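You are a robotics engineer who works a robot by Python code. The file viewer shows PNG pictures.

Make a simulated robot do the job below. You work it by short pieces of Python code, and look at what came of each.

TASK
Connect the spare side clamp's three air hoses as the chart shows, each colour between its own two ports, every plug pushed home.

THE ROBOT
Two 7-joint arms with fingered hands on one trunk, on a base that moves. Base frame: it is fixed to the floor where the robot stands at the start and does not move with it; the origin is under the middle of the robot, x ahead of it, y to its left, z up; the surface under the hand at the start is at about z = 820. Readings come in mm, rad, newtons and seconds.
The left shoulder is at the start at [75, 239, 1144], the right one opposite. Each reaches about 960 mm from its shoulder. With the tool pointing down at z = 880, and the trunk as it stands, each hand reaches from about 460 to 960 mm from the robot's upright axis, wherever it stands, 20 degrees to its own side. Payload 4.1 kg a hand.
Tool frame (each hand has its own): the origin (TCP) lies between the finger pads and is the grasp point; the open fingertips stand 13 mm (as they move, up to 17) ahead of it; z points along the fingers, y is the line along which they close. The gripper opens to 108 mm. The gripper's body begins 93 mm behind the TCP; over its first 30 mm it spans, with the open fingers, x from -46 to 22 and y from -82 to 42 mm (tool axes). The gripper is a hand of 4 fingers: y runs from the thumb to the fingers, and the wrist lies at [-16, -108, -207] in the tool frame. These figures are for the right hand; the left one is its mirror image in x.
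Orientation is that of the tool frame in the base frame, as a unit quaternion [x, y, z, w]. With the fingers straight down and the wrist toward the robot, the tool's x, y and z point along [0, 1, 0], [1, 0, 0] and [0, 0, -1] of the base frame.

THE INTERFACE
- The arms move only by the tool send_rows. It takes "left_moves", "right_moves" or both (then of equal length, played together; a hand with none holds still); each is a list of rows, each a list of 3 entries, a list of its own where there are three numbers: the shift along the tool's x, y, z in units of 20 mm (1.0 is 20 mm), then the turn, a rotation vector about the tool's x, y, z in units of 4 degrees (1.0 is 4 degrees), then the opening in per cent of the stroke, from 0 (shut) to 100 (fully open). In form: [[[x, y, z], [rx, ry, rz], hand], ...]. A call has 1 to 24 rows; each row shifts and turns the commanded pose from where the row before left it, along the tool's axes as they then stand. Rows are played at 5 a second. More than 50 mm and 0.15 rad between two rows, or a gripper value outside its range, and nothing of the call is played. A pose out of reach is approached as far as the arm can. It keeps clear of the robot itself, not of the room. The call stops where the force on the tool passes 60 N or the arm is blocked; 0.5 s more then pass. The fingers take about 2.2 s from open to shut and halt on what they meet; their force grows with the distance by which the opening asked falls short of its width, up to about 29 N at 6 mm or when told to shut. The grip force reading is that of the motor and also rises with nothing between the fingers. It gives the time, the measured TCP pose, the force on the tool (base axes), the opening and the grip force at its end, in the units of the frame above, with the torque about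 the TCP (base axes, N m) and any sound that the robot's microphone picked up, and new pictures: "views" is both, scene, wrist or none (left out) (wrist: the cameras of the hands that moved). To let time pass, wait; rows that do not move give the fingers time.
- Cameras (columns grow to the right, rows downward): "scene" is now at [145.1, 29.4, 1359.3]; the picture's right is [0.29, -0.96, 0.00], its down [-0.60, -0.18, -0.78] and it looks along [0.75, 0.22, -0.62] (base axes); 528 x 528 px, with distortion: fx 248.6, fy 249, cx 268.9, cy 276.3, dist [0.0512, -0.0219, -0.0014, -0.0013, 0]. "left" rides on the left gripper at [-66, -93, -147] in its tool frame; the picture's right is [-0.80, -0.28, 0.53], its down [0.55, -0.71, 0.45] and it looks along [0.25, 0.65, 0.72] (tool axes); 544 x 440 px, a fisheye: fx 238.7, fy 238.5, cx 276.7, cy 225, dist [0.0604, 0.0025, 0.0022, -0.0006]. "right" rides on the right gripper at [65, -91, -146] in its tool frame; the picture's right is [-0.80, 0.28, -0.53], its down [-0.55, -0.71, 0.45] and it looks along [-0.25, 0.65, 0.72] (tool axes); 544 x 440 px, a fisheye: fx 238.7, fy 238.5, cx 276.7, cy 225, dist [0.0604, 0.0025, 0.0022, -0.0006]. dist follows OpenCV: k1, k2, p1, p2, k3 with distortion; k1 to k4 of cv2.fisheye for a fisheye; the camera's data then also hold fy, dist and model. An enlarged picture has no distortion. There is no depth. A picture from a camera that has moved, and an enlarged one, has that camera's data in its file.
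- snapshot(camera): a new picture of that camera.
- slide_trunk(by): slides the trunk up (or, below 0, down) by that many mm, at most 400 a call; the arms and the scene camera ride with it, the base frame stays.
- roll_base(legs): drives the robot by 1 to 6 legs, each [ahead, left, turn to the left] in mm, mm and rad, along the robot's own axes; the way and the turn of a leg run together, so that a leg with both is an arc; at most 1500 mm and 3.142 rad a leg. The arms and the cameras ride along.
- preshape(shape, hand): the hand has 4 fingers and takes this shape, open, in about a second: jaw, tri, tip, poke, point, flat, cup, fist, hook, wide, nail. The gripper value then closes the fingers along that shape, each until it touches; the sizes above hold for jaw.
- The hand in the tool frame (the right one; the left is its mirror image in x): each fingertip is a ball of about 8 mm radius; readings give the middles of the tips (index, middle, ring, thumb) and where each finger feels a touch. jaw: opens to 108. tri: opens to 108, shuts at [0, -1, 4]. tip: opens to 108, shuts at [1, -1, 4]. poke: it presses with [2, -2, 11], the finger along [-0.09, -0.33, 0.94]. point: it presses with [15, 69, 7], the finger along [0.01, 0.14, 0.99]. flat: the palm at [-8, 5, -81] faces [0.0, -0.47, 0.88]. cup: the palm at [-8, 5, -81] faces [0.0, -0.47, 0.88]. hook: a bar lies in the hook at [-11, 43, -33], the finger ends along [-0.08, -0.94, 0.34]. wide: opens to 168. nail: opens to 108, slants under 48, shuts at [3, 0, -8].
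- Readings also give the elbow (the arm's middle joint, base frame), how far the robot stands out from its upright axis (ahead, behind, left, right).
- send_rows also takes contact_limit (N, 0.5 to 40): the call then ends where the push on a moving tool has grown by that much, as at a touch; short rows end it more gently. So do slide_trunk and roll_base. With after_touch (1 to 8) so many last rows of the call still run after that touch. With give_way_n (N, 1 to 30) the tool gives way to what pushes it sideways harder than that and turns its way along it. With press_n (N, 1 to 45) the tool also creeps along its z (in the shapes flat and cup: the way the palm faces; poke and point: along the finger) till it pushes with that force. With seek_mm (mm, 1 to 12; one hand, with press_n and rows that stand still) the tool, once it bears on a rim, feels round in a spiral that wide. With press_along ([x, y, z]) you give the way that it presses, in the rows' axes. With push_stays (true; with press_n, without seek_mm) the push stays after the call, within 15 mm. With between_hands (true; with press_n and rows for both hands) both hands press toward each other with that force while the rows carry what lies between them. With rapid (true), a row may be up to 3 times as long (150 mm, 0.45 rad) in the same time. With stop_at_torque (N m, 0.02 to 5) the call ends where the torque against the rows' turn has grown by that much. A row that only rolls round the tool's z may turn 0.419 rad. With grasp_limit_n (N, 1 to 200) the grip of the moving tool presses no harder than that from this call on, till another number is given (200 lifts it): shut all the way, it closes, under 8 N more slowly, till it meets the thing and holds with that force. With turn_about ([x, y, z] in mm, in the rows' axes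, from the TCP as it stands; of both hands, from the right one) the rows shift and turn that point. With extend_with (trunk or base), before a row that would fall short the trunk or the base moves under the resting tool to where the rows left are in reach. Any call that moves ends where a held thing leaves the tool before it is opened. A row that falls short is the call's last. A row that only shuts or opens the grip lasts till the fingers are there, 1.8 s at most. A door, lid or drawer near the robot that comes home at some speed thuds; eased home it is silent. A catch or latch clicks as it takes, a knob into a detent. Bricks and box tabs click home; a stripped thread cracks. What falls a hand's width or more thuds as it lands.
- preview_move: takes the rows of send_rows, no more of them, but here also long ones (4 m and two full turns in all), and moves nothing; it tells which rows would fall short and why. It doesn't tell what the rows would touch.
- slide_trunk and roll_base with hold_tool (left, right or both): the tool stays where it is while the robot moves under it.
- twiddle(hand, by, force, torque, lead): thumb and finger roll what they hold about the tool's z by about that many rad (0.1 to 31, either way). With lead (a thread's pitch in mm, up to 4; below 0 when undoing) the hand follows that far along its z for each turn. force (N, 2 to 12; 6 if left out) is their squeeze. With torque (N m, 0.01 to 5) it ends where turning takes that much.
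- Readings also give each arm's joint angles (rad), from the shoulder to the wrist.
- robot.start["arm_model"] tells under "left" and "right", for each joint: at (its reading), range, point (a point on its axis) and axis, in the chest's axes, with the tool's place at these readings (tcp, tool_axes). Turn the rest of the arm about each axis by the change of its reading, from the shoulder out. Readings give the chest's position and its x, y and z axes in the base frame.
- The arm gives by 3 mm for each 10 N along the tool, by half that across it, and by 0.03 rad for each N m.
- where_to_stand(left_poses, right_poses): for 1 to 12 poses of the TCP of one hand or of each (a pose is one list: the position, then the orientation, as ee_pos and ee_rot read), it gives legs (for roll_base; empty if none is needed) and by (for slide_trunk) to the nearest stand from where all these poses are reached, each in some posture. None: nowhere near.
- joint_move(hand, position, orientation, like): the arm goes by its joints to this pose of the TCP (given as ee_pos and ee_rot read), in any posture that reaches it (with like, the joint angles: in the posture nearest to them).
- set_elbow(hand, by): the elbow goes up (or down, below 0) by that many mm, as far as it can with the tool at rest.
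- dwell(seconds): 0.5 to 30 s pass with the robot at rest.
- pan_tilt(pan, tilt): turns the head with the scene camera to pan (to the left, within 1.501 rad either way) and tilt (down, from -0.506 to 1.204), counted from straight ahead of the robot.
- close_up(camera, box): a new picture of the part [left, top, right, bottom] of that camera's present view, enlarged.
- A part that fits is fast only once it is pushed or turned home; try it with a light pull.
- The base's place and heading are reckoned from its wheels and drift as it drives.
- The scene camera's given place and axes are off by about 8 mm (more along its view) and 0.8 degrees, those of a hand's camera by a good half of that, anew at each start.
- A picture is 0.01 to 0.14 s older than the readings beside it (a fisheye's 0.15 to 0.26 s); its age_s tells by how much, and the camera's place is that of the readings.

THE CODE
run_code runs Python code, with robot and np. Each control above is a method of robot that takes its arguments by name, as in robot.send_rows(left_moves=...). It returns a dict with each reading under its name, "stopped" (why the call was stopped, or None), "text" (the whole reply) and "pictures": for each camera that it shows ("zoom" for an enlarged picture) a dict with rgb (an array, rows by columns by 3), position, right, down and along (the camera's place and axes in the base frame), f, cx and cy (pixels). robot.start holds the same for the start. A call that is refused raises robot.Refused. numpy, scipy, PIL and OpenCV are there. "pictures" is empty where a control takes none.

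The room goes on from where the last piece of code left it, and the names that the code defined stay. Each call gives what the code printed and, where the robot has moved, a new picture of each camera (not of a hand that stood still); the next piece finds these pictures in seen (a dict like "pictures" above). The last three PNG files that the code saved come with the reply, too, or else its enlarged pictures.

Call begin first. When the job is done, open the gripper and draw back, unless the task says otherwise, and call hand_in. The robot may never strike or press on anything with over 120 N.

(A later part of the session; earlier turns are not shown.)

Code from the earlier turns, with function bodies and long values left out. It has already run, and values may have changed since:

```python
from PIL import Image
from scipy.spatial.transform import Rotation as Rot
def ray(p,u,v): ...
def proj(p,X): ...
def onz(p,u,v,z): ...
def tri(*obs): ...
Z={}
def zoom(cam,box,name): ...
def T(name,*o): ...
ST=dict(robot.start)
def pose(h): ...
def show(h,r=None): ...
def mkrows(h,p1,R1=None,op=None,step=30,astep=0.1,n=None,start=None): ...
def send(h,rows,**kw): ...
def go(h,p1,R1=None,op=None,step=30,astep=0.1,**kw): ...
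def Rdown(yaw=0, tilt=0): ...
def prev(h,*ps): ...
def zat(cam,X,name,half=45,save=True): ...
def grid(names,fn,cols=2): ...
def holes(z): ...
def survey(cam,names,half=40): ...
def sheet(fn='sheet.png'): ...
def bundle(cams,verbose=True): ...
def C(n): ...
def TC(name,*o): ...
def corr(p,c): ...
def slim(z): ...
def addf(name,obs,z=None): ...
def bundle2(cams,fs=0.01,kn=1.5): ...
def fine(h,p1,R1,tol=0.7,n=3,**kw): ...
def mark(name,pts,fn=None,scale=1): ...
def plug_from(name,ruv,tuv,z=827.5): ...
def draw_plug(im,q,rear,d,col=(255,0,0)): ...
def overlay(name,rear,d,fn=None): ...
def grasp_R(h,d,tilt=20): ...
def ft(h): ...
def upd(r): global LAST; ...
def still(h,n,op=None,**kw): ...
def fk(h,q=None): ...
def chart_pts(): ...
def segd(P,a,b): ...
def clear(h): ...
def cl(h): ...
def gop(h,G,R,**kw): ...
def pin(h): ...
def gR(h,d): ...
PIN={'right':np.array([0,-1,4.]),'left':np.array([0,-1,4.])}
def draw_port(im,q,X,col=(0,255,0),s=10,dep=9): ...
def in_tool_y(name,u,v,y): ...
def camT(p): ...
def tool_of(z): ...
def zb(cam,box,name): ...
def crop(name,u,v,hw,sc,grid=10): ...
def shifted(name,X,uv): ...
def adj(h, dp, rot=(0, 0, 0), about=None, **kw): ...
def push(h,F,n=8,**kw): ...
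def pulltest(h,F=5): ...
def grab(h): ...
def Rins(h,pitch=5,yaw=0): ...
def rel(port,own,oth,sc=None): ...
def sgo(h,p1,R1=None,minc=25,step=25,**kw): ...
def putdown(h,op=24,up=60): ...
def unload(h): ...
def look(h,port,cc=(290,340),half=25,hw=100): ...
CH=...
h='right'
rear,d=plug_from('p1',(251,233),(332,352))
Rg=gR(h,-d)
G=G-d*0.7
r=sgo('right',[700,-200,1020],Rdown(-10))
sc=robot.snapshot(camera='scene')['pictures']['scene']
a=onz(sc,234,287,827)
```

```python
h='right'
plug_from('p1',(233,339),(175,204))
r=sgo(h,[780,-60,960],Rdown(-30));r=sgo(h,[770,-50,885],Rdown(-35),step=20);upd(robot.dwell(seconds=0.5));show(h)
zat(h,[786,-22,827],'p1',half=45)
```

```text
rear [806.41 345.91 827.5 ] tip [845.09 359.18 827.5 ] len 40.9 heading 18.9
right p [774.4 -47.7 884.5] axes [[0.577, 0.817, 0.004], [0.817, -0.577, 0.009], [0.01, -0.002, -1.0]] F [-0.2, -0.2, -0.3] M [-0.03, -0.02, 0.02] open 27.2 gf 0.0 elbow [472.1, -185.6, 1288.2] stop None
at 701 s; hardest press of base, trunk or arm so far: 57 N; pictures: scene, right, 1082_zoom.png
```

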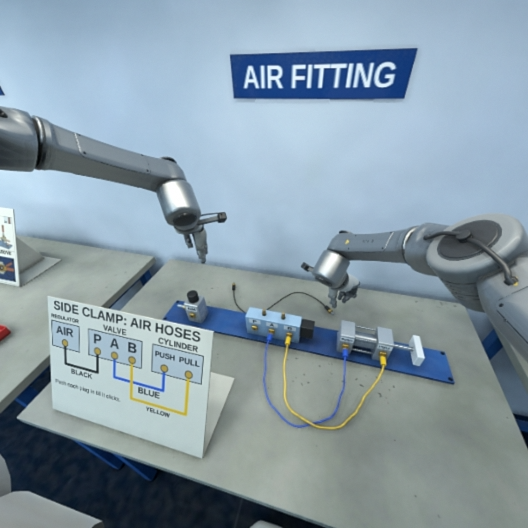

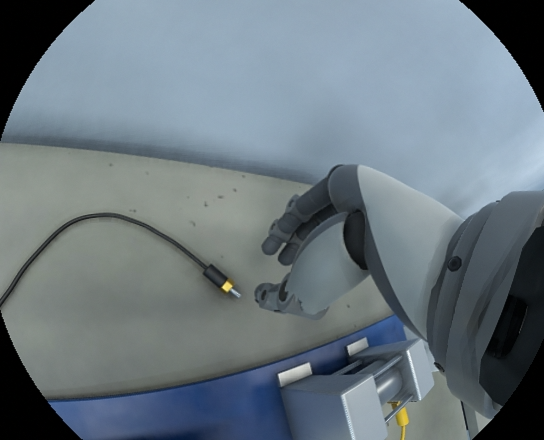

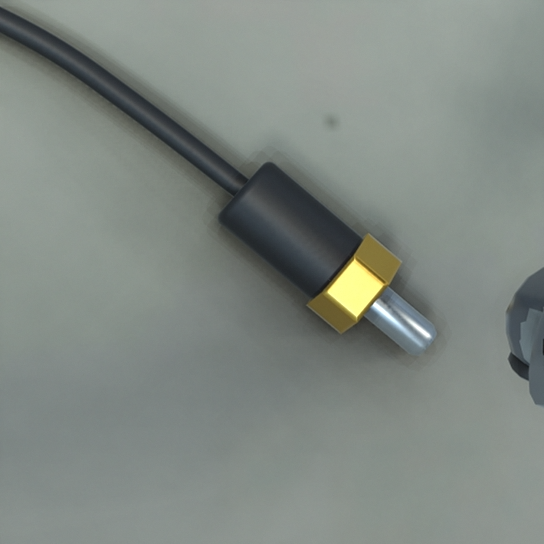

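```python
rear,d=plug_from('p1',(244,189),(428,342));Rg=gR(h,-d);G=rear+d*13
r=gop(h,G+[0,0,22],Rg,step=15);r=gop(h,G+[0,0,5],Rg,step=5,op=22,contact_limit=3)
r=grab(h)
for p_,yw in (([775,-100,870],-15),([780,-200,865],0),([800,-255,860],8)):
    if r['stopped']:break
    r=go(h,p_,Rdown(yw),step=20);ft(h)
if not r['stopped']: putdown(h,up=110)
zat('left',[770,280,827],'v1',half=60)
```

```text
rear [796.76 -12.92 827.5 ] tip [766.2  -42.54 827.5 ] len 42.6 heading -135.9
right p [787.7 -23.6 832.4] axes [[0.716, 0.698, -0.006], [0.698, -0.716, -0.0], [-0.005, -0.004, -1.0]] F [0.1, 0.8, 0.2] M [0.0, 0.04, 0.05] open 23.5 gf 0.1 elbow [428.5, -96.1, 1181.5] stop None
  tips [9.2, 19.2, 3.9] [-0.9, -20.9, 3.2] touch [None, None, None, [2.8, -23.8, 13.0]] meanF [0.18, -0.16, 0.28] open 23.5 gf 0.1
  tips [9.4, 12.1, 3.1] [-0.7, -11.2, 3.6] touch [[9.8, 7.7, 5.8], [-9.2, 6.6, 5.6], None, [-0.6, -6.7, 4.5]] meanF [0.7, -2.05, 4.16] open 8.6 gf 14.0
  tips [8.9, 12.4, 4.2] [-0.6, -13.0, 2.5] touch [[9.2, 6.2, 5.4], [-8.1, 6.6, 6.4], None, [0.3, -6.4, 4.9]] meanF None open 8.5 gf 8.4
  tips [10.2, 11.0, 4.3] [-0.6, -13.0, 2.5] touch [[10.0, 6.3, 5.0], [-8.8, 6.0, 7.7], None, [0.8, -7.3, 5.2]] meanF None open 9.1 gf 9.0
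  tips [10.2, 11.0, 4.3] [-0.6, -13.0, 2.5] touch [[9.3, 5.8, 4.2], [-8.9, 5.7, 6.3], None, [-0.8, -6.9, 5.0]] meanF None open 9.2 gf 8.0
  tips [10.2, 11.0, 4.3] [-0.6, -13.0, 2.5] touch [[10.0, 6.6, 5.5], [-9.0, 5.9, 6.4], None, [0.1, -7.3, 5.1]] meanF None open 8.8 gf 7.4
STOPPED stopped in row 4 (right hand): the force on the tool changed by as much as was asked; the commanded pose now lies on the row's line, as far along as the tool got
down at [ 801.4 -254.8  834.9]
at 725 s; hardest press of base, trunk or arm so far: 57 N; pictures: scene, right, 1097_zoom.png
```

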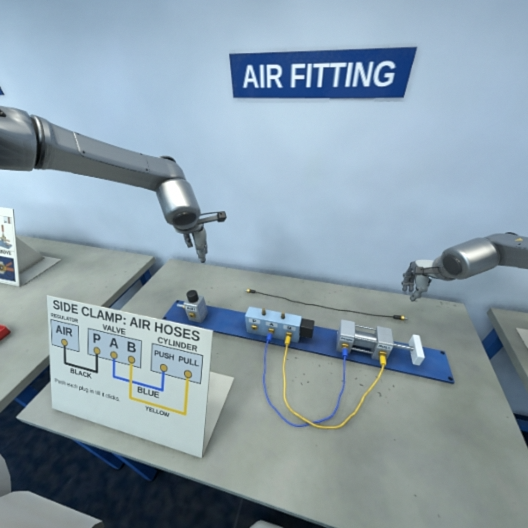

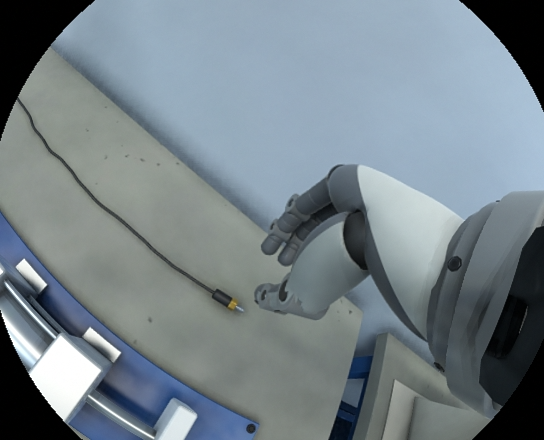

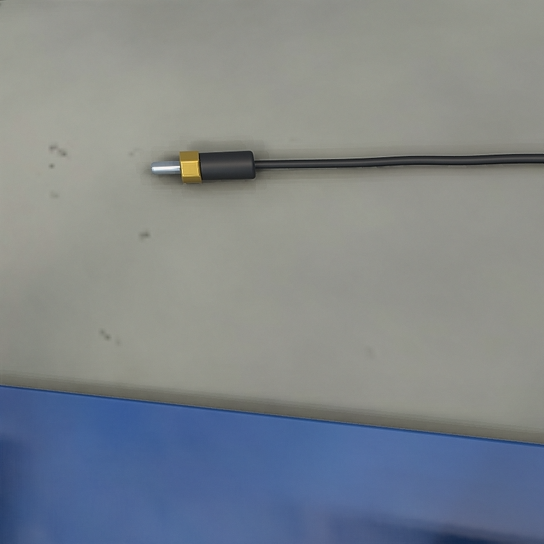

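```python
r=sgo('right',[680,-280,1000],Rdown(10))
rear,d=plug_from('v1',(253,164),(154,168));h='left';Rg=gR(h,-d);G=rear+d*13
r=sgo(h,[660,260,1220],Rdown(15));show(h)
try:
    r=upd(robot.joint_move(hand=h,position=[660,260,1220],orientation=Rdown(0).as_quat().tolist(),like=[2.0,0.9,-2.0,1.8,1.7,-1.0,1.0]));show(h);print(ST['left_joint angles'],clear(h))
except robot.Refused as e: print(e)
prev(h,(G+[0,0,130],Rg),(G+[0,0,4],Rg),([760,310,900],Rdown(-10)),([650,320,910],Rdown(-50)),([565,350,900],Rdown(-90)),([555,400,835],Rdown(-90)))
```

```text
rear [809.67 257.48 827.5 ] tip [810.5  298.85 827.5 ] len 41.4 heading 88.8
left p [ 659.5  261.7 1218. ] axes [[-0.258, 0.966, -0.0], [0.966, 0.258, -0.007], [-0.007, -0.002, -1.0]] F [-0.1, -0.6, -0.4] M [-0.03, -0.02, -0.01] open 24.3 gf 0.0 elbow [314.8, 472.3, 1523.1] stop None
left p [ 660.1  259.7 1219.3] axes [[0.0, 1.0, -0.001], [1.0, 0.0, 0.001], [0.001, -0.001, -1.0]] F [0.5, -1.3, -0.3] M [0.03, 0.01, 0.01] open 24.3 gf 0.0 elbow [299.2, 502.2, 1502.6] stop None
[2.033, 1.319, -1.983, 2.101, 1.25, -0.911, 1.332] {'upper': np.float64(335.7232698722291), 'fore': np.float64(309.33841987595997), 'wrist': np.float64(266.9299725258867), 'cam': np.float64(275.58377934446537), 'hand': np.float64(212.69385467074392)}
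every row is in reach
left fingertips at the last pose, as now bent (base frame): [[545.0, 381.0, 831.0], [563.0, 381.0, 832.0], [581.0, 408.0, 896.0], [555.0, 422.0, 833.0]]
at 734 s; hardest press of base, trunk or arm so far: 57 N; pictures: scene, right, left
```

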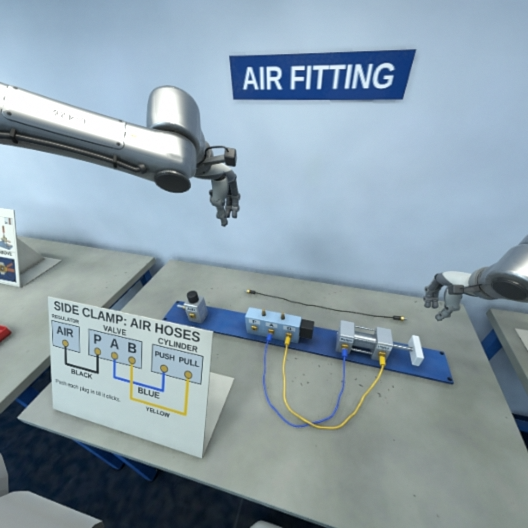

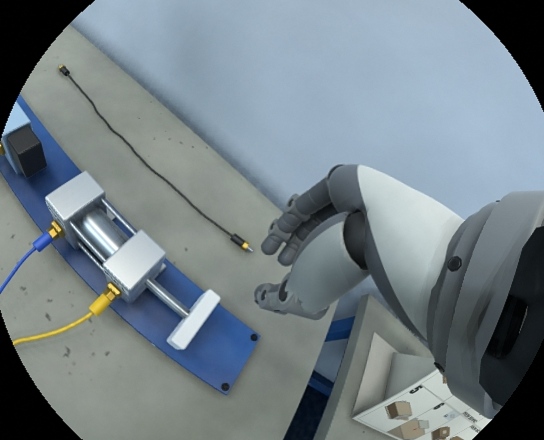

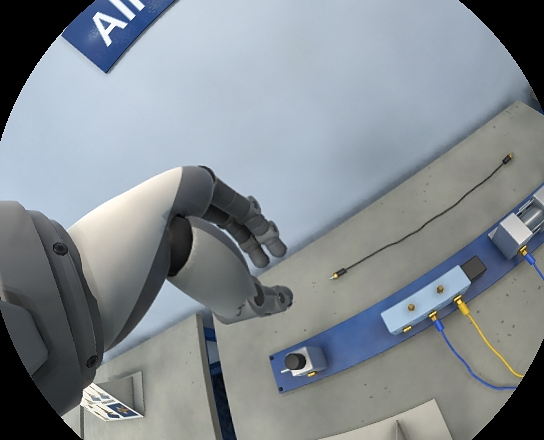

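```python
r=sgo(h,G+[-20,10,170],Rg,minc=45);print(ST['left_elbow'],clear(h))
r=sgo(h,G+[0,25,55],Rg,minc=45,step=20);print(ST['left_elbow'],clear(h));show(h)
upd(robot.dwell(seconds=0.5));zat(h,G,'p3',half=50);overlay('p3',rear,d)
```

```text
[407.6, 448.1, 1365.3] {'upper': np.float64(208.89578568657862), 'fore': np.float64(167.9764669698021), 'wrist': np.float64(208.33628101659843), 'cam': np.float64(235.10866559335182), 'hand': np.float64(238.79751529783698)}
[428.1, 418.5, 1273.0] {'upper': np.float64(118.41464890527888), 'fore': np.float64(83.99855676187198), 'wrist': np.float64(199.37559244207108), 'cam': np.float64(254.67911735494164), 'hand': np.float64(249.93437749130953)}
left p [809.  294.2 884.1] axes [[0.02, 1.0, -0.001], [1.0, -0.02, 0.001], [0.001, -0.001, -1.0]] F [0.3, 1.0, 0.2] M [0.0, 0.02, 0.01] open 24.3 gf 0.1 elbow [428.1, 418.5, 1273.0] stop None
at 742 s; hardest press of base, trunk or arm so far: 57 N; pictures: scene, left, p3_o.png
```

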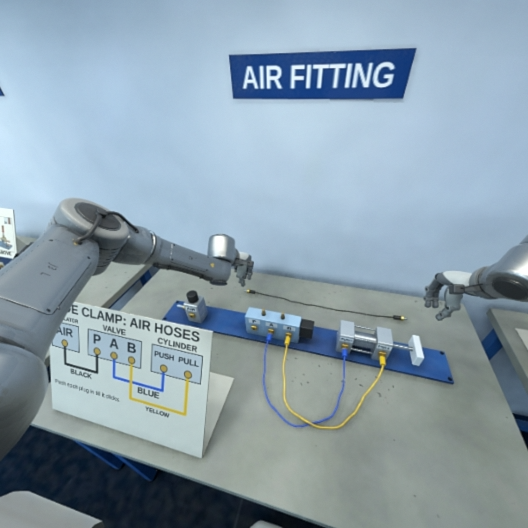

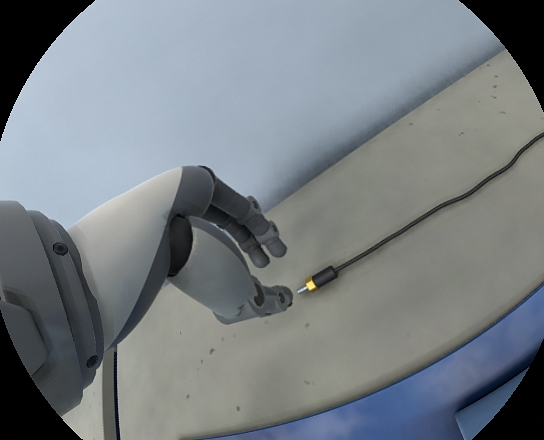

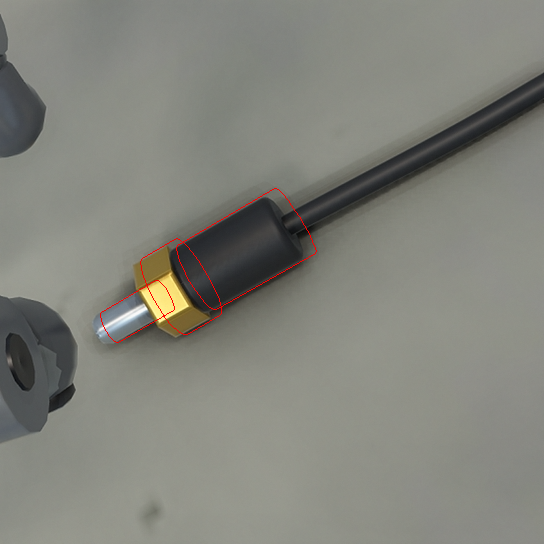

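```python
rear,d=plug_from('p3',(286,226),(102,332));Rg=gR(h,-d);G=rear+d*13
upd(robot.set_elbow(hand=h,by=80));print(ST['left_elbow'],cl(h))
r=sgo(h,G+[0,0,22]-Rg.apply(PIN[h]),Rg,minc=40,step=15);print(ST['left_elbow'],cl(h))
if not r['stopped'] and cl(h)[1]>55:
    r=gop(h,G+[0,0,4],Rg,step=5,op=22,contact_limit=3);print(ST['left_elbow'],cl(h))
    r=grab(h);zb(h,[238,215,338,315],'c1')
    if not r['stopped']:
        r=go(h,[770,300,910],Rdown(-15),step=25);ft(h);print(ST['left_elbow'],cl(h))
```

```text
rear [809.54 259.01 827.5 ] tip [810.4  301.45 827.5 ] len 42.5 heading 88.8
[443.7, 385.9, 1312.9] ('fore', 118)
[447.7, 378.5, 1284.1] ('fore', 93)
[439.9, 381.1, 1255.7] ('fore', 71)
left p [810.9 274.  832.7] axes [[0.02, 1.0, -0.001], [1.0, -0.02, -0.004], [-0.004, -0.001, -1.0]] F [-1.8, -0.5, 8.2] M [-0.03, 0.12, 0.0] open 24.2 gf 0.0 elbow [442.3, 379.0, 1249.3] stop None
  tips [-9.4, 20.2, 3.7] [1.2, -20.5, 3.1] touch [[-7.5, 21.3, 12.7], None, None, [-2.7, -23.9, 12.9]] meanF [-0.64, 0.34, 6.47] open 24.2 gf 0.0
  tips [-9.2, 9.2, 3.5] [-0.1, -15.5, 4.7] touch [[-8.8, 2.5, 5.3], [8.8, 5.6, 5.8], None, [-0.5, -14.0, 8.5]] meanF [-2.54, 0.75, 8.83] open 7.5 gf 13.9
  tips [-9.2, 9.2, 3.5] [-0.2, -15.0, 4.2] touch [[-9.5, 4.6, 5.6], [9.4, 5.1, 7.1], None, [0.1, -9.6, 6.0]] meanF None open 7.3 gf 8.4
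  tips [-9.7, 9.3, 5.3] [-0.2, -15.0, 4.2] touch [[-10.2, 3.9, 4.6], [8.8, 4.6, 7.2], None, [-0.5, -8.2, 4.5]] meanF None open 5.9 gf 7.7
[412.3, 446.8, 1330.4] ('fore', 117)
at 751 s; hardest press of base, trunk or arm so far: 57 N; pictures: scene, left, 1120_zoom.png
```

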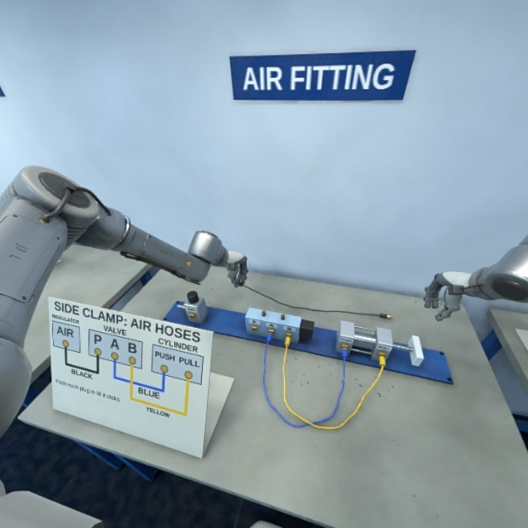

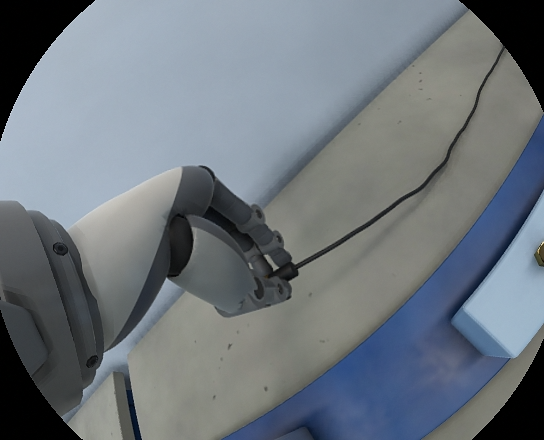

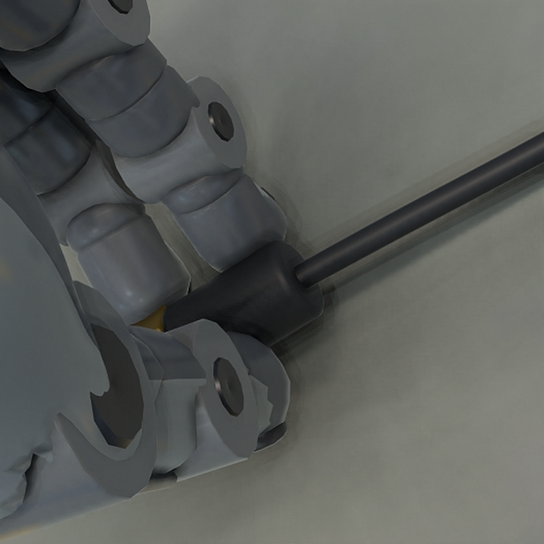

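```python
for p_,yw in (([680,330,955],-50),([580,365,950],-85),([555,400,880],-90)):
    r=sgo(h,p_,Rdown(yw),minc=35,step=25);ft(h);print(pose(h)[0],ST['left_elbow'],cl(h))
    if r['stopped']:break
print(clear(h))
```

```text
tips [-8.8, 8.7, 3.5] [-0.2, -15.0, 4.2] touch [[-9.1, 4.2, 5.1], [9.6, 4.6, 5.6], None, [0.1, -8.3, 4.2]] meanF None open 6.5 gf 7.8
[679.1 330.5 954.8] [367.6, 489.3, 1388.7] ('cam', 101)
  tips [-8.8, 8.7, 3.5] [0.3, -15.4, 3.8] touch [[-8.9, 4.0, 5.2], [9.1, 5.1, 5.6], None, [-0.4, -8.5, 4.9]] meanF None open 7.0 gf 8.0
[579.7 366.5 949.9] [318.3, 539.9, 1362.9] ('cam', 35)
CLEARANCE STOP cam 33
  tips [-8.8, 8.7, 3.5] [0.3, -15.4, 3.8] touch [[-8.9, 4.0, 4.9], [9.0, 4.9, 5.8], None, [0.2, -9.3, 5.2]] meanF None open 7.0 gf 8.2
[576.2 370.6 937.2] [321.0, 538.8, 1353.2] ('cam', 33)
{'upper': np.float64(221.29911348741115), 'fore': np.float64(84.33983838299494), 'wrist': np.float64(82.15381287753937), 'cam': np.float64(32.686584067718385), 'hand': np.float64(97.15381287753937)}
at 761 s; hardest press of base, trunk or arm so far: 57 N; pictures: scene, left
```

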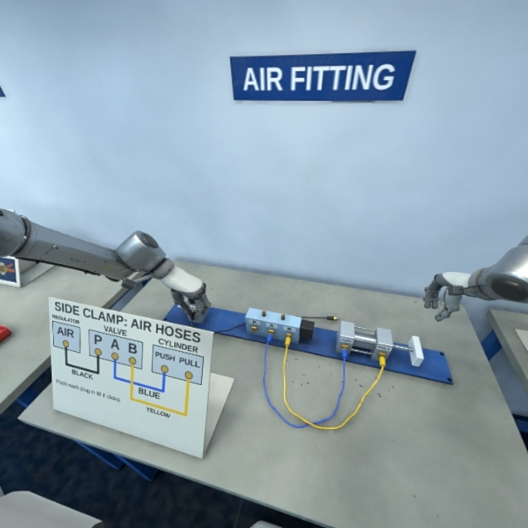

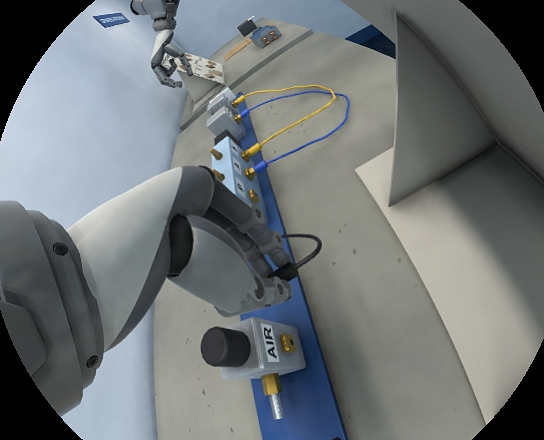

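```python
r=go(h,[575,360,895],Rdown(-92),step=12,contact_limit=4);print(pose(h)[0],ST['left_elbow'],clear(h))
if cl(h)[0]=='fore' or clear(h)['fore']<75: upd(robot.set_elbow(hand=h,by=60));print(ST['left_elbow'],clear(h))
r=go(h,[555,365,858],Rdown(-92),step=12,contact_limit=4);print(pose(h)[0],ST['left_elbow'],clear(h));ft(h)
zat(h,pose(h)[0]+[-20,-40,-20],'v1',half=90)
```

```text
[575.3 361.5 895. ] [339.3, 526.9, 1323.8] {'upper': np.float64(185.03463769496696), 'fore': np.float64(63.19396331979344), 'wrist': np.float64(89.52553663065333), 'cam': np.float64(53.85698019715433), 'hand': np.float64(106.38495172548983)}
[367.7, 495.0, 1363.7] {'upper': np.float64(211.96409439000513), 'fore': np.float64(77.85027658520787), 'wrist': np.float64(89.27536899358444), 'cam': np.float64(53.89921043919948), 'hand': np.float64(106.04442179832498)}
[555.1 364.7 856.6] [354.0, 512.7, 1324.9] {'upper': np.float64(182.91998216225755), 'fore': np.float64(38.718768357541535), 'wrist': np.float64(70.24356431548955), 'cam': np.float64(56.24828921393552), 'hand': np.float64(97.71439633064102)}
  tips [-9.6, 8.9, 3.8] [-0.5, -14.6, 3.6] touch [[-8.6, 4.2, 6.8], [8.6, 5.5, 5.6], None, [0.4, -9.3, 5.1]] meanF None open 6.4 gf 8.4
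at 767 s; hardest press of base, trunk or arm so far: 57 N; pictures: scene, left, 1139_zoom.png
```

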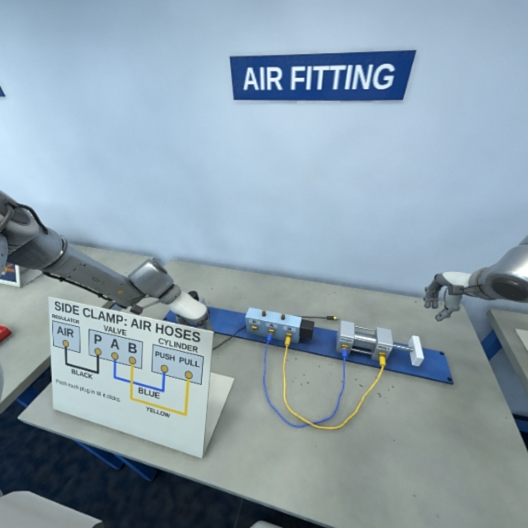

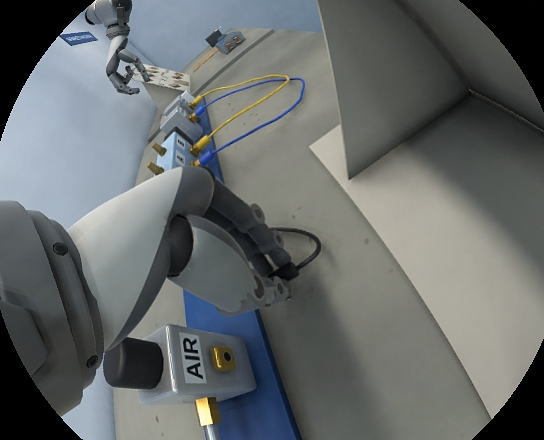

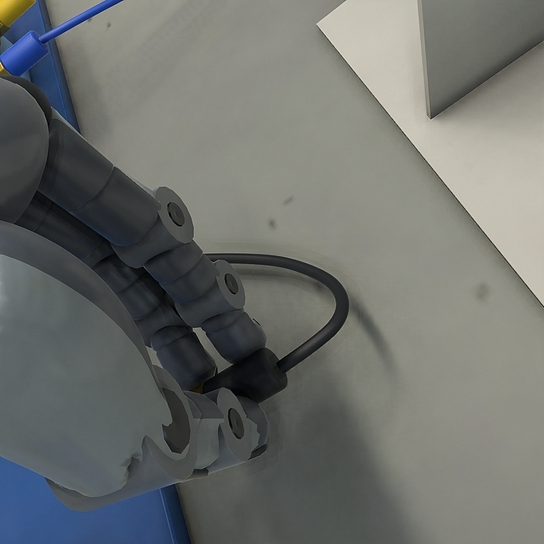

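```python
upd(robot.set_elbow(hand=h,by=70));print(ST['left_elbow'],cl(h))
r=go(h,[558,362,841],Rdown(-88),step=8,contact_limit=3);print(ST['left_elbow'],cl(h))
r=go(h,[558,362,830],Rdown(-88),step=3,contact_limit=2);print(pose(h)[0],cl(h))
r=still(h,1,op=24);r=still(h,3)
r=go(h,[570,355,880],Rdown(-90),step=12);r=go(h,[595,340,925],Rdown(-92),step=15);print(cl(h))
upd(robot.dwell(seconds=0.5));zat(h,[550,350,827],'v1',half=70)
r=sgo(h,[650,310,1000],Rdown(-90));print(cl(h))
```

```text
[365.9, 496.2, 1340.0] ('fore', 44)
[362.7, 506.3, 1320.3] ('fore', 29)
STOPPED stopped in row 4 (left hand): the force on the tool changed by as much as was asked; the commanded pose now lies on the row's line, as far along as the tool got
[557.4 361.5 834.9] ('fore', 22)
('cam', 63)
('cam', 129)
at 779 s; hardest press of base, trunk or arm so far: 57 N; pictures: scene, left, 1150_zoom.png
```

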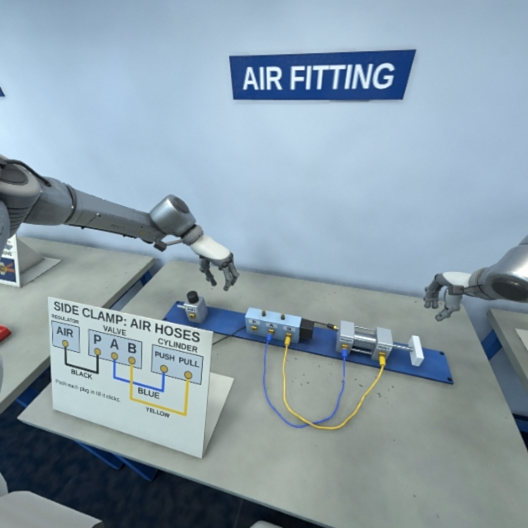

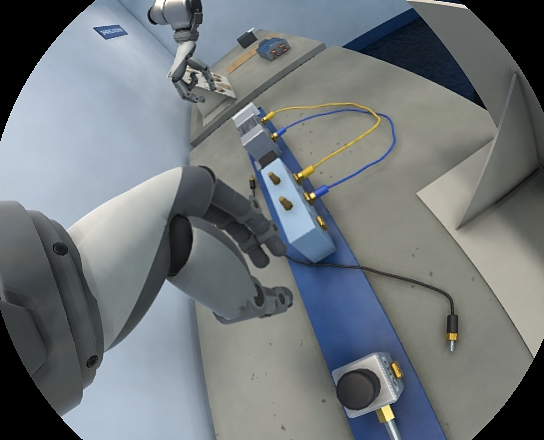

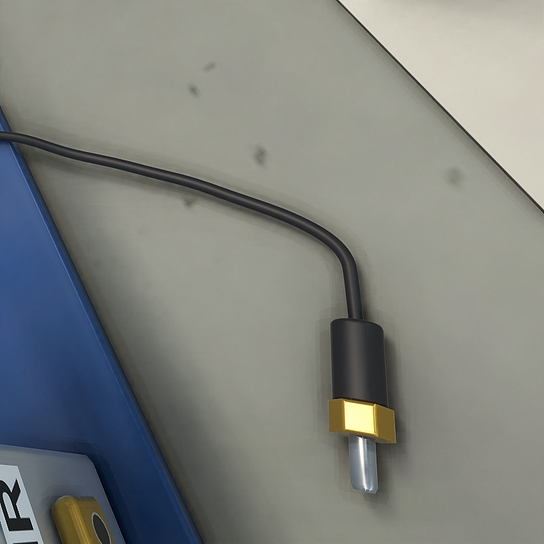

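```python
rear,d=plug_from('v1',(356,326),(365,490));h='left';Rg=gR(h,d);G=rear+d*13
r=sgo(h,[660,280,1220],Rdown(0))
try:
    r=upd(robot.joint_move(hand=h,position=[640,280,1220],orientation=Rdown(45).as_quat().tolist(),like=[1.92,1.07,-1.56,1.8,-1.74,1.67,-1.3]));show(h);print(ST['left_joint angles'],clear(h))
except robot.Refused as e: print(e)
r=sgo('right',[650,-60,980],Rdown(55));show('right')
prev(h,([620,350,1050],Rdown(130)),(G+[20,0,80],Rg),(G+[0,0,4],Rg),([570,413,876],Rdown(90)),([592,413,872],Rdown(90)))
```

```text
rear [529.62 391.87 827.5 ] tip [552.6  426.73 827.5 ] len 41.8 heading 56.6
elbow up upper -15
CLEARANCE STOP upper -15
left p [ 641.1  280.2 1220.8] axes [[-0.707, 0.707, 0.0], [0.707, 0.707, 0.0], [0.0, 0.0, -1.0]] F [0.4, 0.1, 0.7] M [0.02, -0.02, -0.05] open 25.2 gf 0.1 elbow [341.4, 472.8, 1482.2] stop None
[1.906, 1.19, -1.662, 1.703, -1.784, 1.527, -1.489] {'upper': np.float64(313.2969574563481), 'fore': np.float64(312.78113624446496), 'wrist': np.float64(265.4853724964741), 'cam': np.float64(289.3193948696844), 'hand': np.float64(196.87908638374427)}
FELL SHORT z of: [0.0, 0.0]
trunk travel left (down, up): [-800.0, 140.0]
robot x, y, heading: [-1.0, 2.0, -0.0]
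stands out: [719.0, 289.0, 552.0, 531.0]
chest position: [5.3, 0.6, 1292.2]
chest axes: [[1.0, 0.0012, -0.0046], [-0.0012, 1.0, 0.0], [0.0046, 0.0, 1.0]]
head pan, tilt: [0.25, 0.698]
hardest press of base, trunk or arm so far: 57 N
stops so far: 1
right p [ 658.8 -112.3  982.9] axes [[-0.693, 0.721, -0.006], [0.721, 0.693, 0.001], [0.005, -0.004, -1.0]] F [0.2, -0.4, 0.2] M [0.0, 0.03, 0.0] open 27.2 gf 0.1 elbow [412.0, -446.6, 1324.5] stop None
every row is in reach
left fingertips at the last pose, as now bent (base frame): [[601.0, 434.0, 866.0], [581.0, 433.0, 866.0], [564.0, 405.0, 931.0], [590.0, 392.0, 868.0]]
at 795 s; hardest press of base, trunk or arm so far: 57 N; pictures: scene, right, left
```

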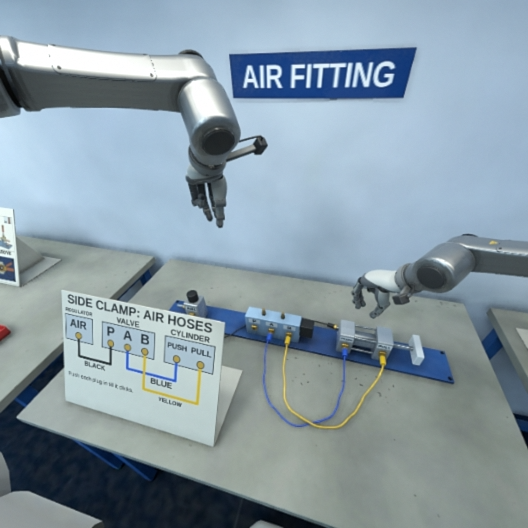

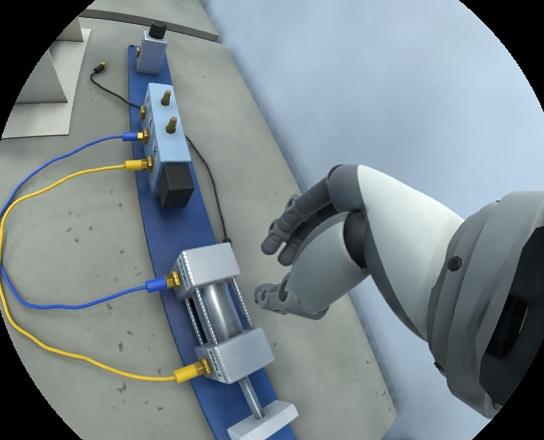

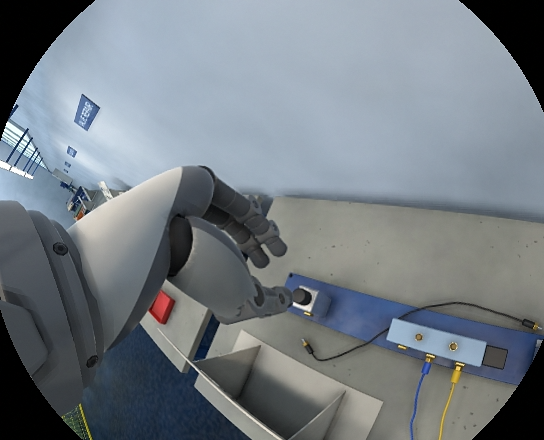

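```python
r=upd(robot.pan_tilt(pan=0.29,tilt=0.667));Z['sc4']=r['pictures']['scene']
a=Z['sc_hi']['rgb'];b=Z['sc4']['rgb']
Image.fromarray(np.hstack([a[260:500,20:280],b[260:500,20:280]])).resize((1300,600)).save('cmp.png')
def sgo(h,p1,R1=None,minc=35,step=25,**kw):
    p0,R0=pose(h);R1=R0 if R1 is None else R1;p1=np.array(p1,float);rv=(R0.inv()*R1).as_rotvec()
    s=0.;L=max(np.linalg.norm(p1-p0),np.linalg.norm(rv)*300,1e-6);r=None;c0=1e9
    while s<1:
        cc=clear(h);arm=min(cc['fore'],cc['upper'])
        if h=='left' and (arm<minc+25 or ST['left_elbow'][2]<1270):
            upd(robot.set_elbow(hand=h,by=80));print('elbow up',ST['left_elbow'],cl(h))
        k,c=cl(h)
        if c<minc and s>0 and c<c0-1: print('CLEARANCE STOP',k,c);return dict(stopped='clearance')
        c0=c
        s=min(1,s+np.clip((c-minc)*0.4,12,45 if h=='left' else 150)/L)
        r=go(h,p0+(p1-p0)*s,R0*Rot.from_rotvec(rv*s),step=step,**kw)
        if r['stopped']:return r
        if np.linalg.norm(pose(h)[0]-(p0+(p1-p0)*s))>10: print('FELL SHORT',pose(h)[0]);return dict(stopped='short')
    return r
```

```text
at 796 s; hardest press of base, trunk or arm so far: 57 N; pictures: scene, cmp.png
```

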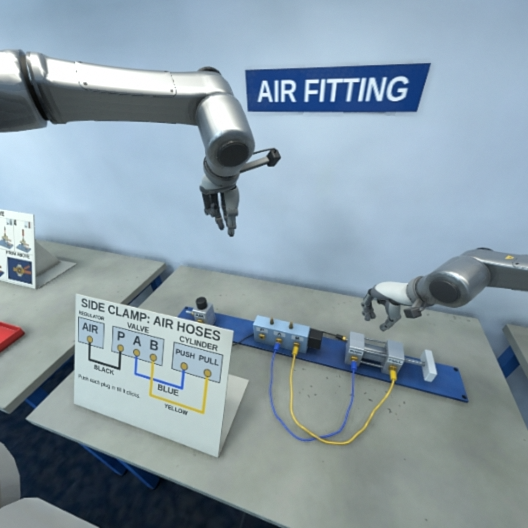

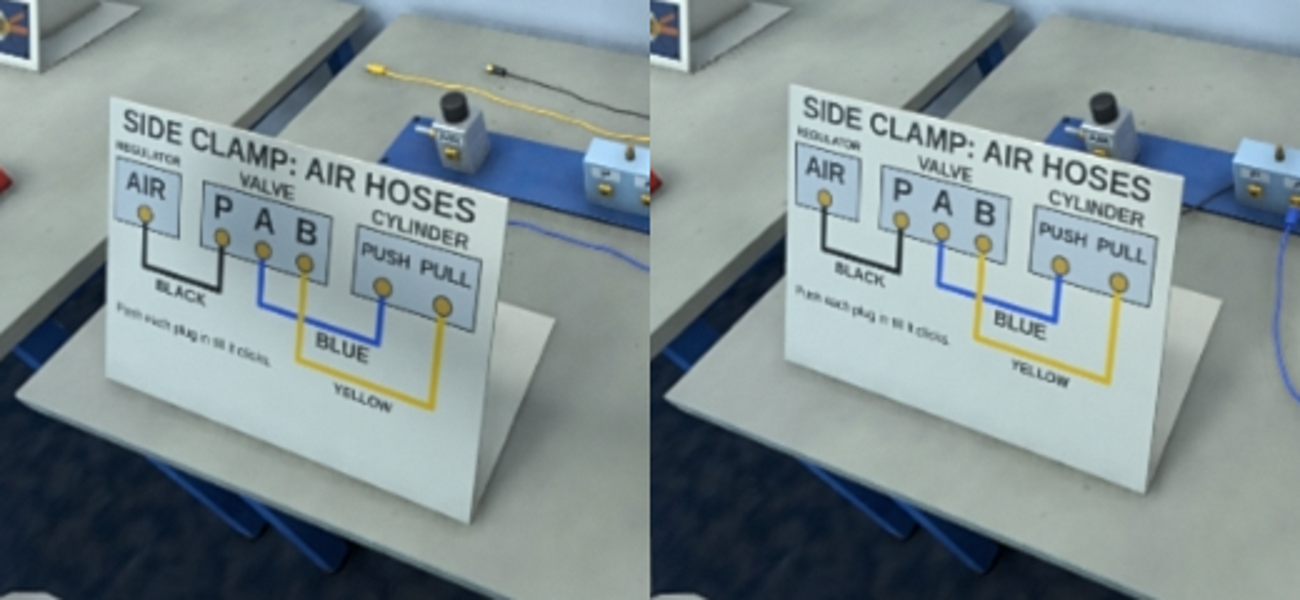

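```python
for n,a,b in (('BR',(208,470),(219,457)),('BL',(63,411),(74,403.5))):
    A=onz(Z['sc_hi'],*a,822);B=onz(Z['sc4'],*b,822);print(n,B-A);CH[n]=CH[n]+(B-A);CH['T'+n[1]]=CH['T'+n[1]]+(B-A)
print(CH)
upd(robot.slide_trunk(by=60));h='left'
r=sgo(h,[640,400,1120],Rdown(120));r=sgo(h,[600,470,1030],Rdown(180));print(ST['left_elbow'],cl(h))
r=sgo(h,[560,475,900],Rdown(180),op=6);print(ST['left_elbow'],clear(h))
upd(robot.dwell(seconds=0.5));Z['lf']=robot.snapshot(camera='left')['pictures']['left'];Z['lf']['cam']='left'
```

```text
BR [ 29.81 -13.34   0.  ]
BL [ 23.86 -10.09   0.  ]
{'BR': array([305.81, 193.66, 820.  ]), 'BL': array([308.86, 623.91, 820.  ]), 'TR': array([ 461.81,  198.66, 1087.  ]), 'TL': array([ 465.86,  629.91, 1087.  ])}
[389.0, 473.4, 1350.7] ('hand', 86)
[378.1, 476.6, 1282.1] {'upper': np.float64(141.78999731611316), 'fore': np.float64(77.10620997841248), 'wrist': np.float64(102.21450971693491), 'cam': np.float64(132.1378773802857), 'hand': np.float64(72.88337376578644)}
at 821 s; hardest press of base, trunk or arm so far: 57 N; pictures: scene, right, left
```

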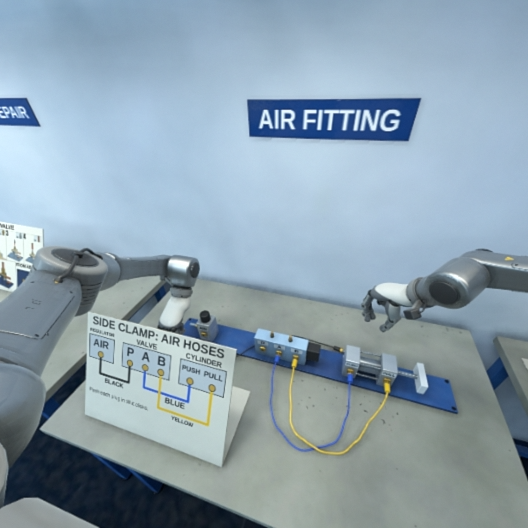

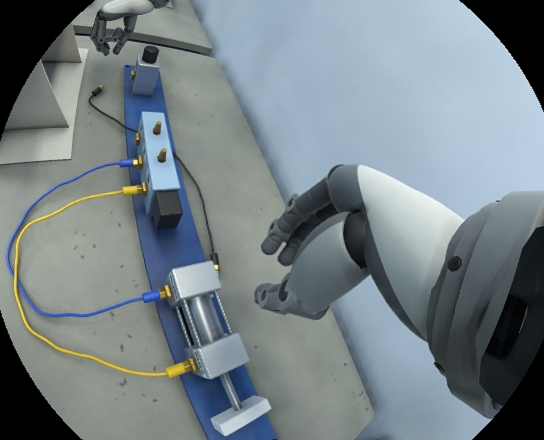

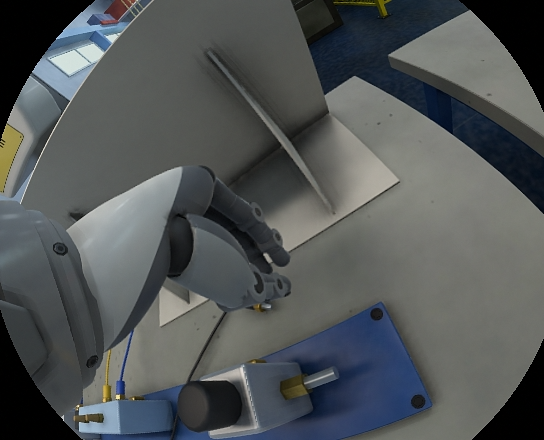

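```python
q=C('lf')
for n,uv in dict(cornerL=(399,181),gusL=(333,213),cornerR=(161,326)).items():print(n,onz(q,*uv,823))
def pushfoot(y,dist,x0=530):
    upd(robot.set_elbow(hand=h,by=90))
    r=sgo(h,[x0,y,850],Rdown(180),step=15)
    if r['stopped']:return r
    r=go(h,[x0,y,828],Rdown(180),step=4,contact_limit=2);z=pose(h)[0][2]+0.5;print('table',z,cl(h))
    if clear(h)['fore']<65: upd(robot.set_elbow(hand=h,by=60));print(cl(h))
    x=x0
    for i in range(2):
        x-=dist/2;r=go(h,[x,y,z],Rdown(180),step=3,contact_limit=14);print(pose(h)[0],r['left_ft_force'],cl(h))
        if r['stopped'] or cl(h)[1]<15:break
    r=go(h,pose(h)[0]+[25,0,15],Rdown(180),step=10);r=go(h,[555,y,905],Rdown(180),step=20)
    upd(robot.dwell(seconds=0.5));Z['lf']=robot.snapshot(camera='left')['pictures']['left'];Z['lf']['cam']='left'
    return r
e=onz(q,333,222,823);ex=np.interp(475,[onz(q,161,326,823)[1],onz(q,399,181,823)[1]],[onz(q,161,326,823)[0],onz(q,399,181,823)[0]]);print('edge x',ex)
r=pushfoot(475,10+22,x0=ex+17+10)
```

```text
cornerL [496.74 619.88 823.  ]
gusL [481.82 535.63 823.  ]
cornerR [487.75 200.57 823.  ]
edge x 493.63526236644094
elbow up [400.5, 450.3, 1316.8] ('hand', 67)
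STOPPED stopped in row 6 (left hand): the force on the tool changed by as much as was asked; the commanded pose now lies on the row's line, as far along as the tool got
table 833.7 ('fore', 45)
('fore', 55)
[505.5 472.8 833.6] [1.2, 1.3, 1.4] ('fore', 46)
[488.9 477.2 835.1] [1.4, 0.1, 1.2] ('fore', 28)
at 835 s; hardest press of base, trunk or arm so far: 57 N; pictures: scene, left
```

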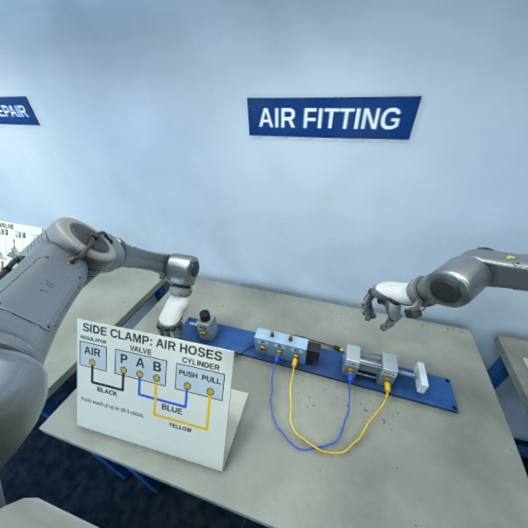

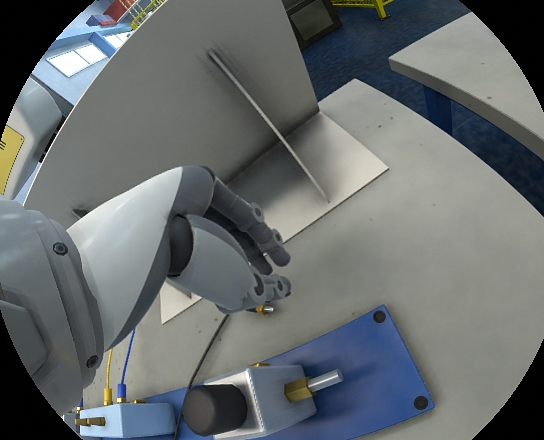

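```python
q=C('lf');cL=onz(q,389,168,823);cR=onz(q,162,324,823);print(cL,cR)
CH['BL'][0]+=cL[0]-496.7;CH['TL'][0]+=cL[0]-496.7;CH['BR'][0]+=cR[0]-487.8;CH['TR'][0]+=cR[0]-487.8
r=sgo(h,[550,250,915],Rdown(180));print(ST['left_elbow'],cl(h))
ex=np.interp(250,[cR[1],cL[1]],[cR[0],cL[0]])
if not r['stopped']: r=pushfoot(250,10+16,x0=ex+17+10)
```

```text
[468.69 623.51 823.  ] [481.25 202.51 823.  ]
[444.6, 384.8, 1337.3] ('hand', 66)
STOPPED stopped in row 6 (left hand): the force on the tool changed by as much as was asked; the commanded pose now lies on the row's line, as far along as the tool got
table 833.2 ('fore', 71)
[495.1 251.5 834. ] [0.8, -0.2, 1.4] ('hand', 61)
[480.4 248.4 833.7] [3.4, 1.1, 6.0] ('hand', 48)
at 859 s; hardest press of base, trunk or arm so far: 57 N; pictures: scene, left
```

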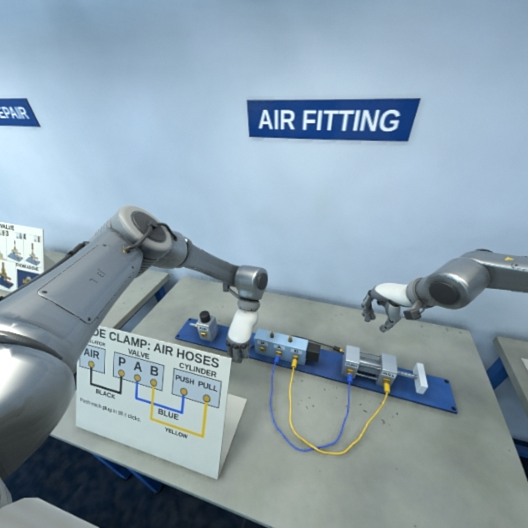

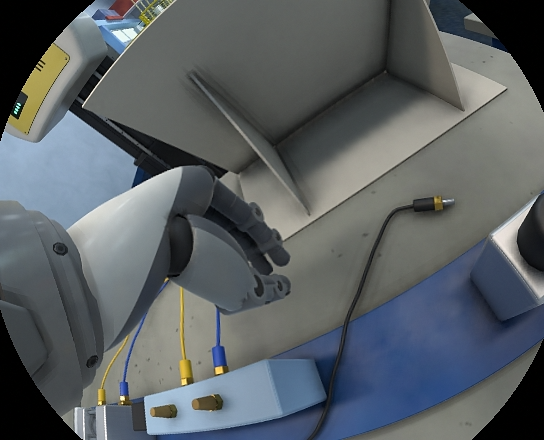

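```python
q=C('lf');cL=onz(q,506,88,823);cm=onz(q,290,238,823);print(cL,cm,onz(q,308,214,823))
CH=dict(BR=np.array([279,198,820.]),BL=np.array([287,626,820.]),TR=np.array([436,203,1087.]),TL=np.array([444,632,1087.]))
r=sgo('right',[655,-110,980],Rdown(46));show('right')
zat(h,[540,408,827],'p1',half=35)
r=sgo(h,[535,370,900],Rdown(147),op=24);print(ST['left_elbow'],cl(h))
upd(robot.dwell(seconds=0.5));zat(h,[540,408,827],'p3',half=45);overlay('p3',rear,d)
```

```text
[466.58 621.76 823.  ] [469.27 248.71 823.  ] [452.54 283.98 823.  ]
FELL SHORT [ 656.  -109.9 1008.9]
right p [ 656.  -109.9 1008.9] axes [[-0.702, 0.712, -0.009], [0.712, 0.702, 0.004], [0.009, -0.004, -1.0]] F [0.5, 0.1, 0.3] M [0.0, 0.02, 0.02] open 27.2 gf 0.1 elbow [420.7, -435.0, 1380.5] stop None
[427.1, 422.3, 1355.2] ('hand', 68)
at 868 s; hardest press of base, trunk or arm so far: 57 N; pictures: scene, right, left, p3_o.png
```

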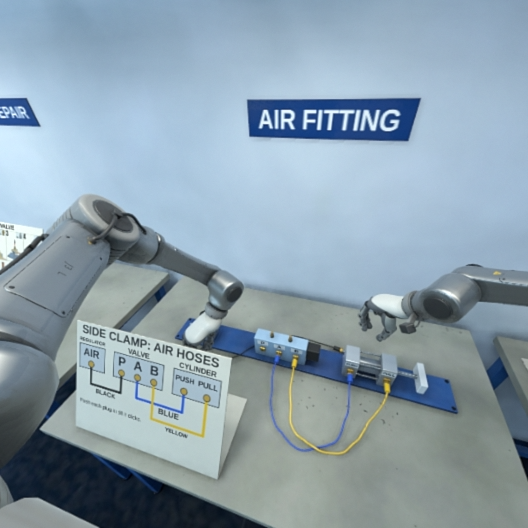

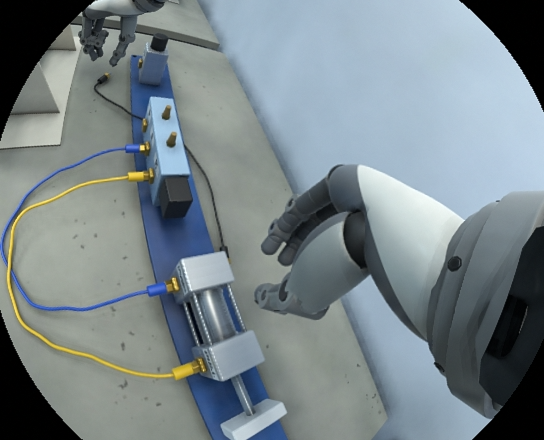

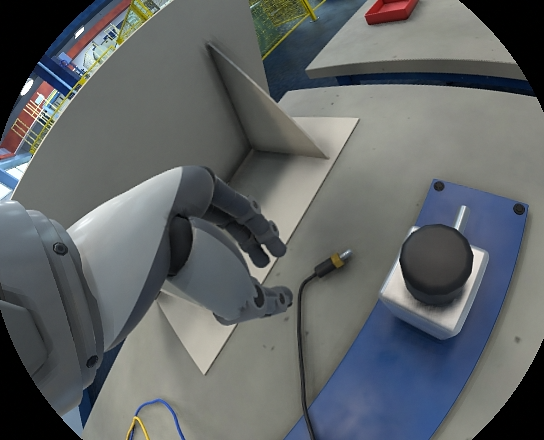

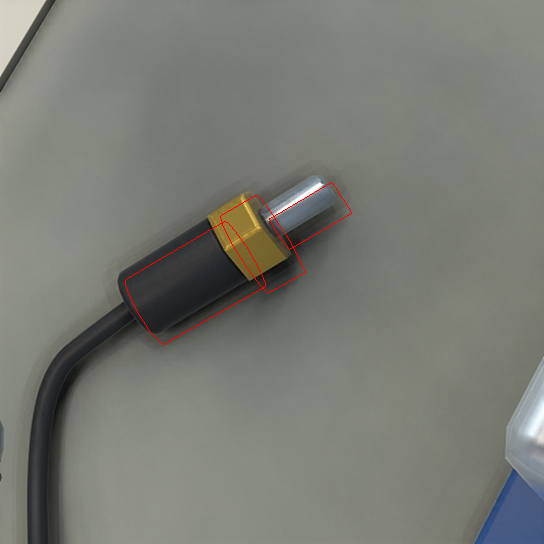

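```python
rear,d=plug_from('p3',(137,305),(329,189));Rg=gR(h,d);G=rear+d*13
zat('left',[650,414,940],'k1',half=60);zat('right',[650,414,940],'k2',half=25);zat('right',pose('left')[0]+pose('left')[1].apply([-66,-93,-147]),'k3',half=30)
```

```text
rear [527.27 391.76 827.5 ] tip [550.02 427.7  827.5 ] len 42.5 heading 57.7
at 868 s; hardest press of base, trunk or arm so far: 57 N; pictures: 1265_zoom.png, 1267_zoom.png, 1269_zoom.png
```

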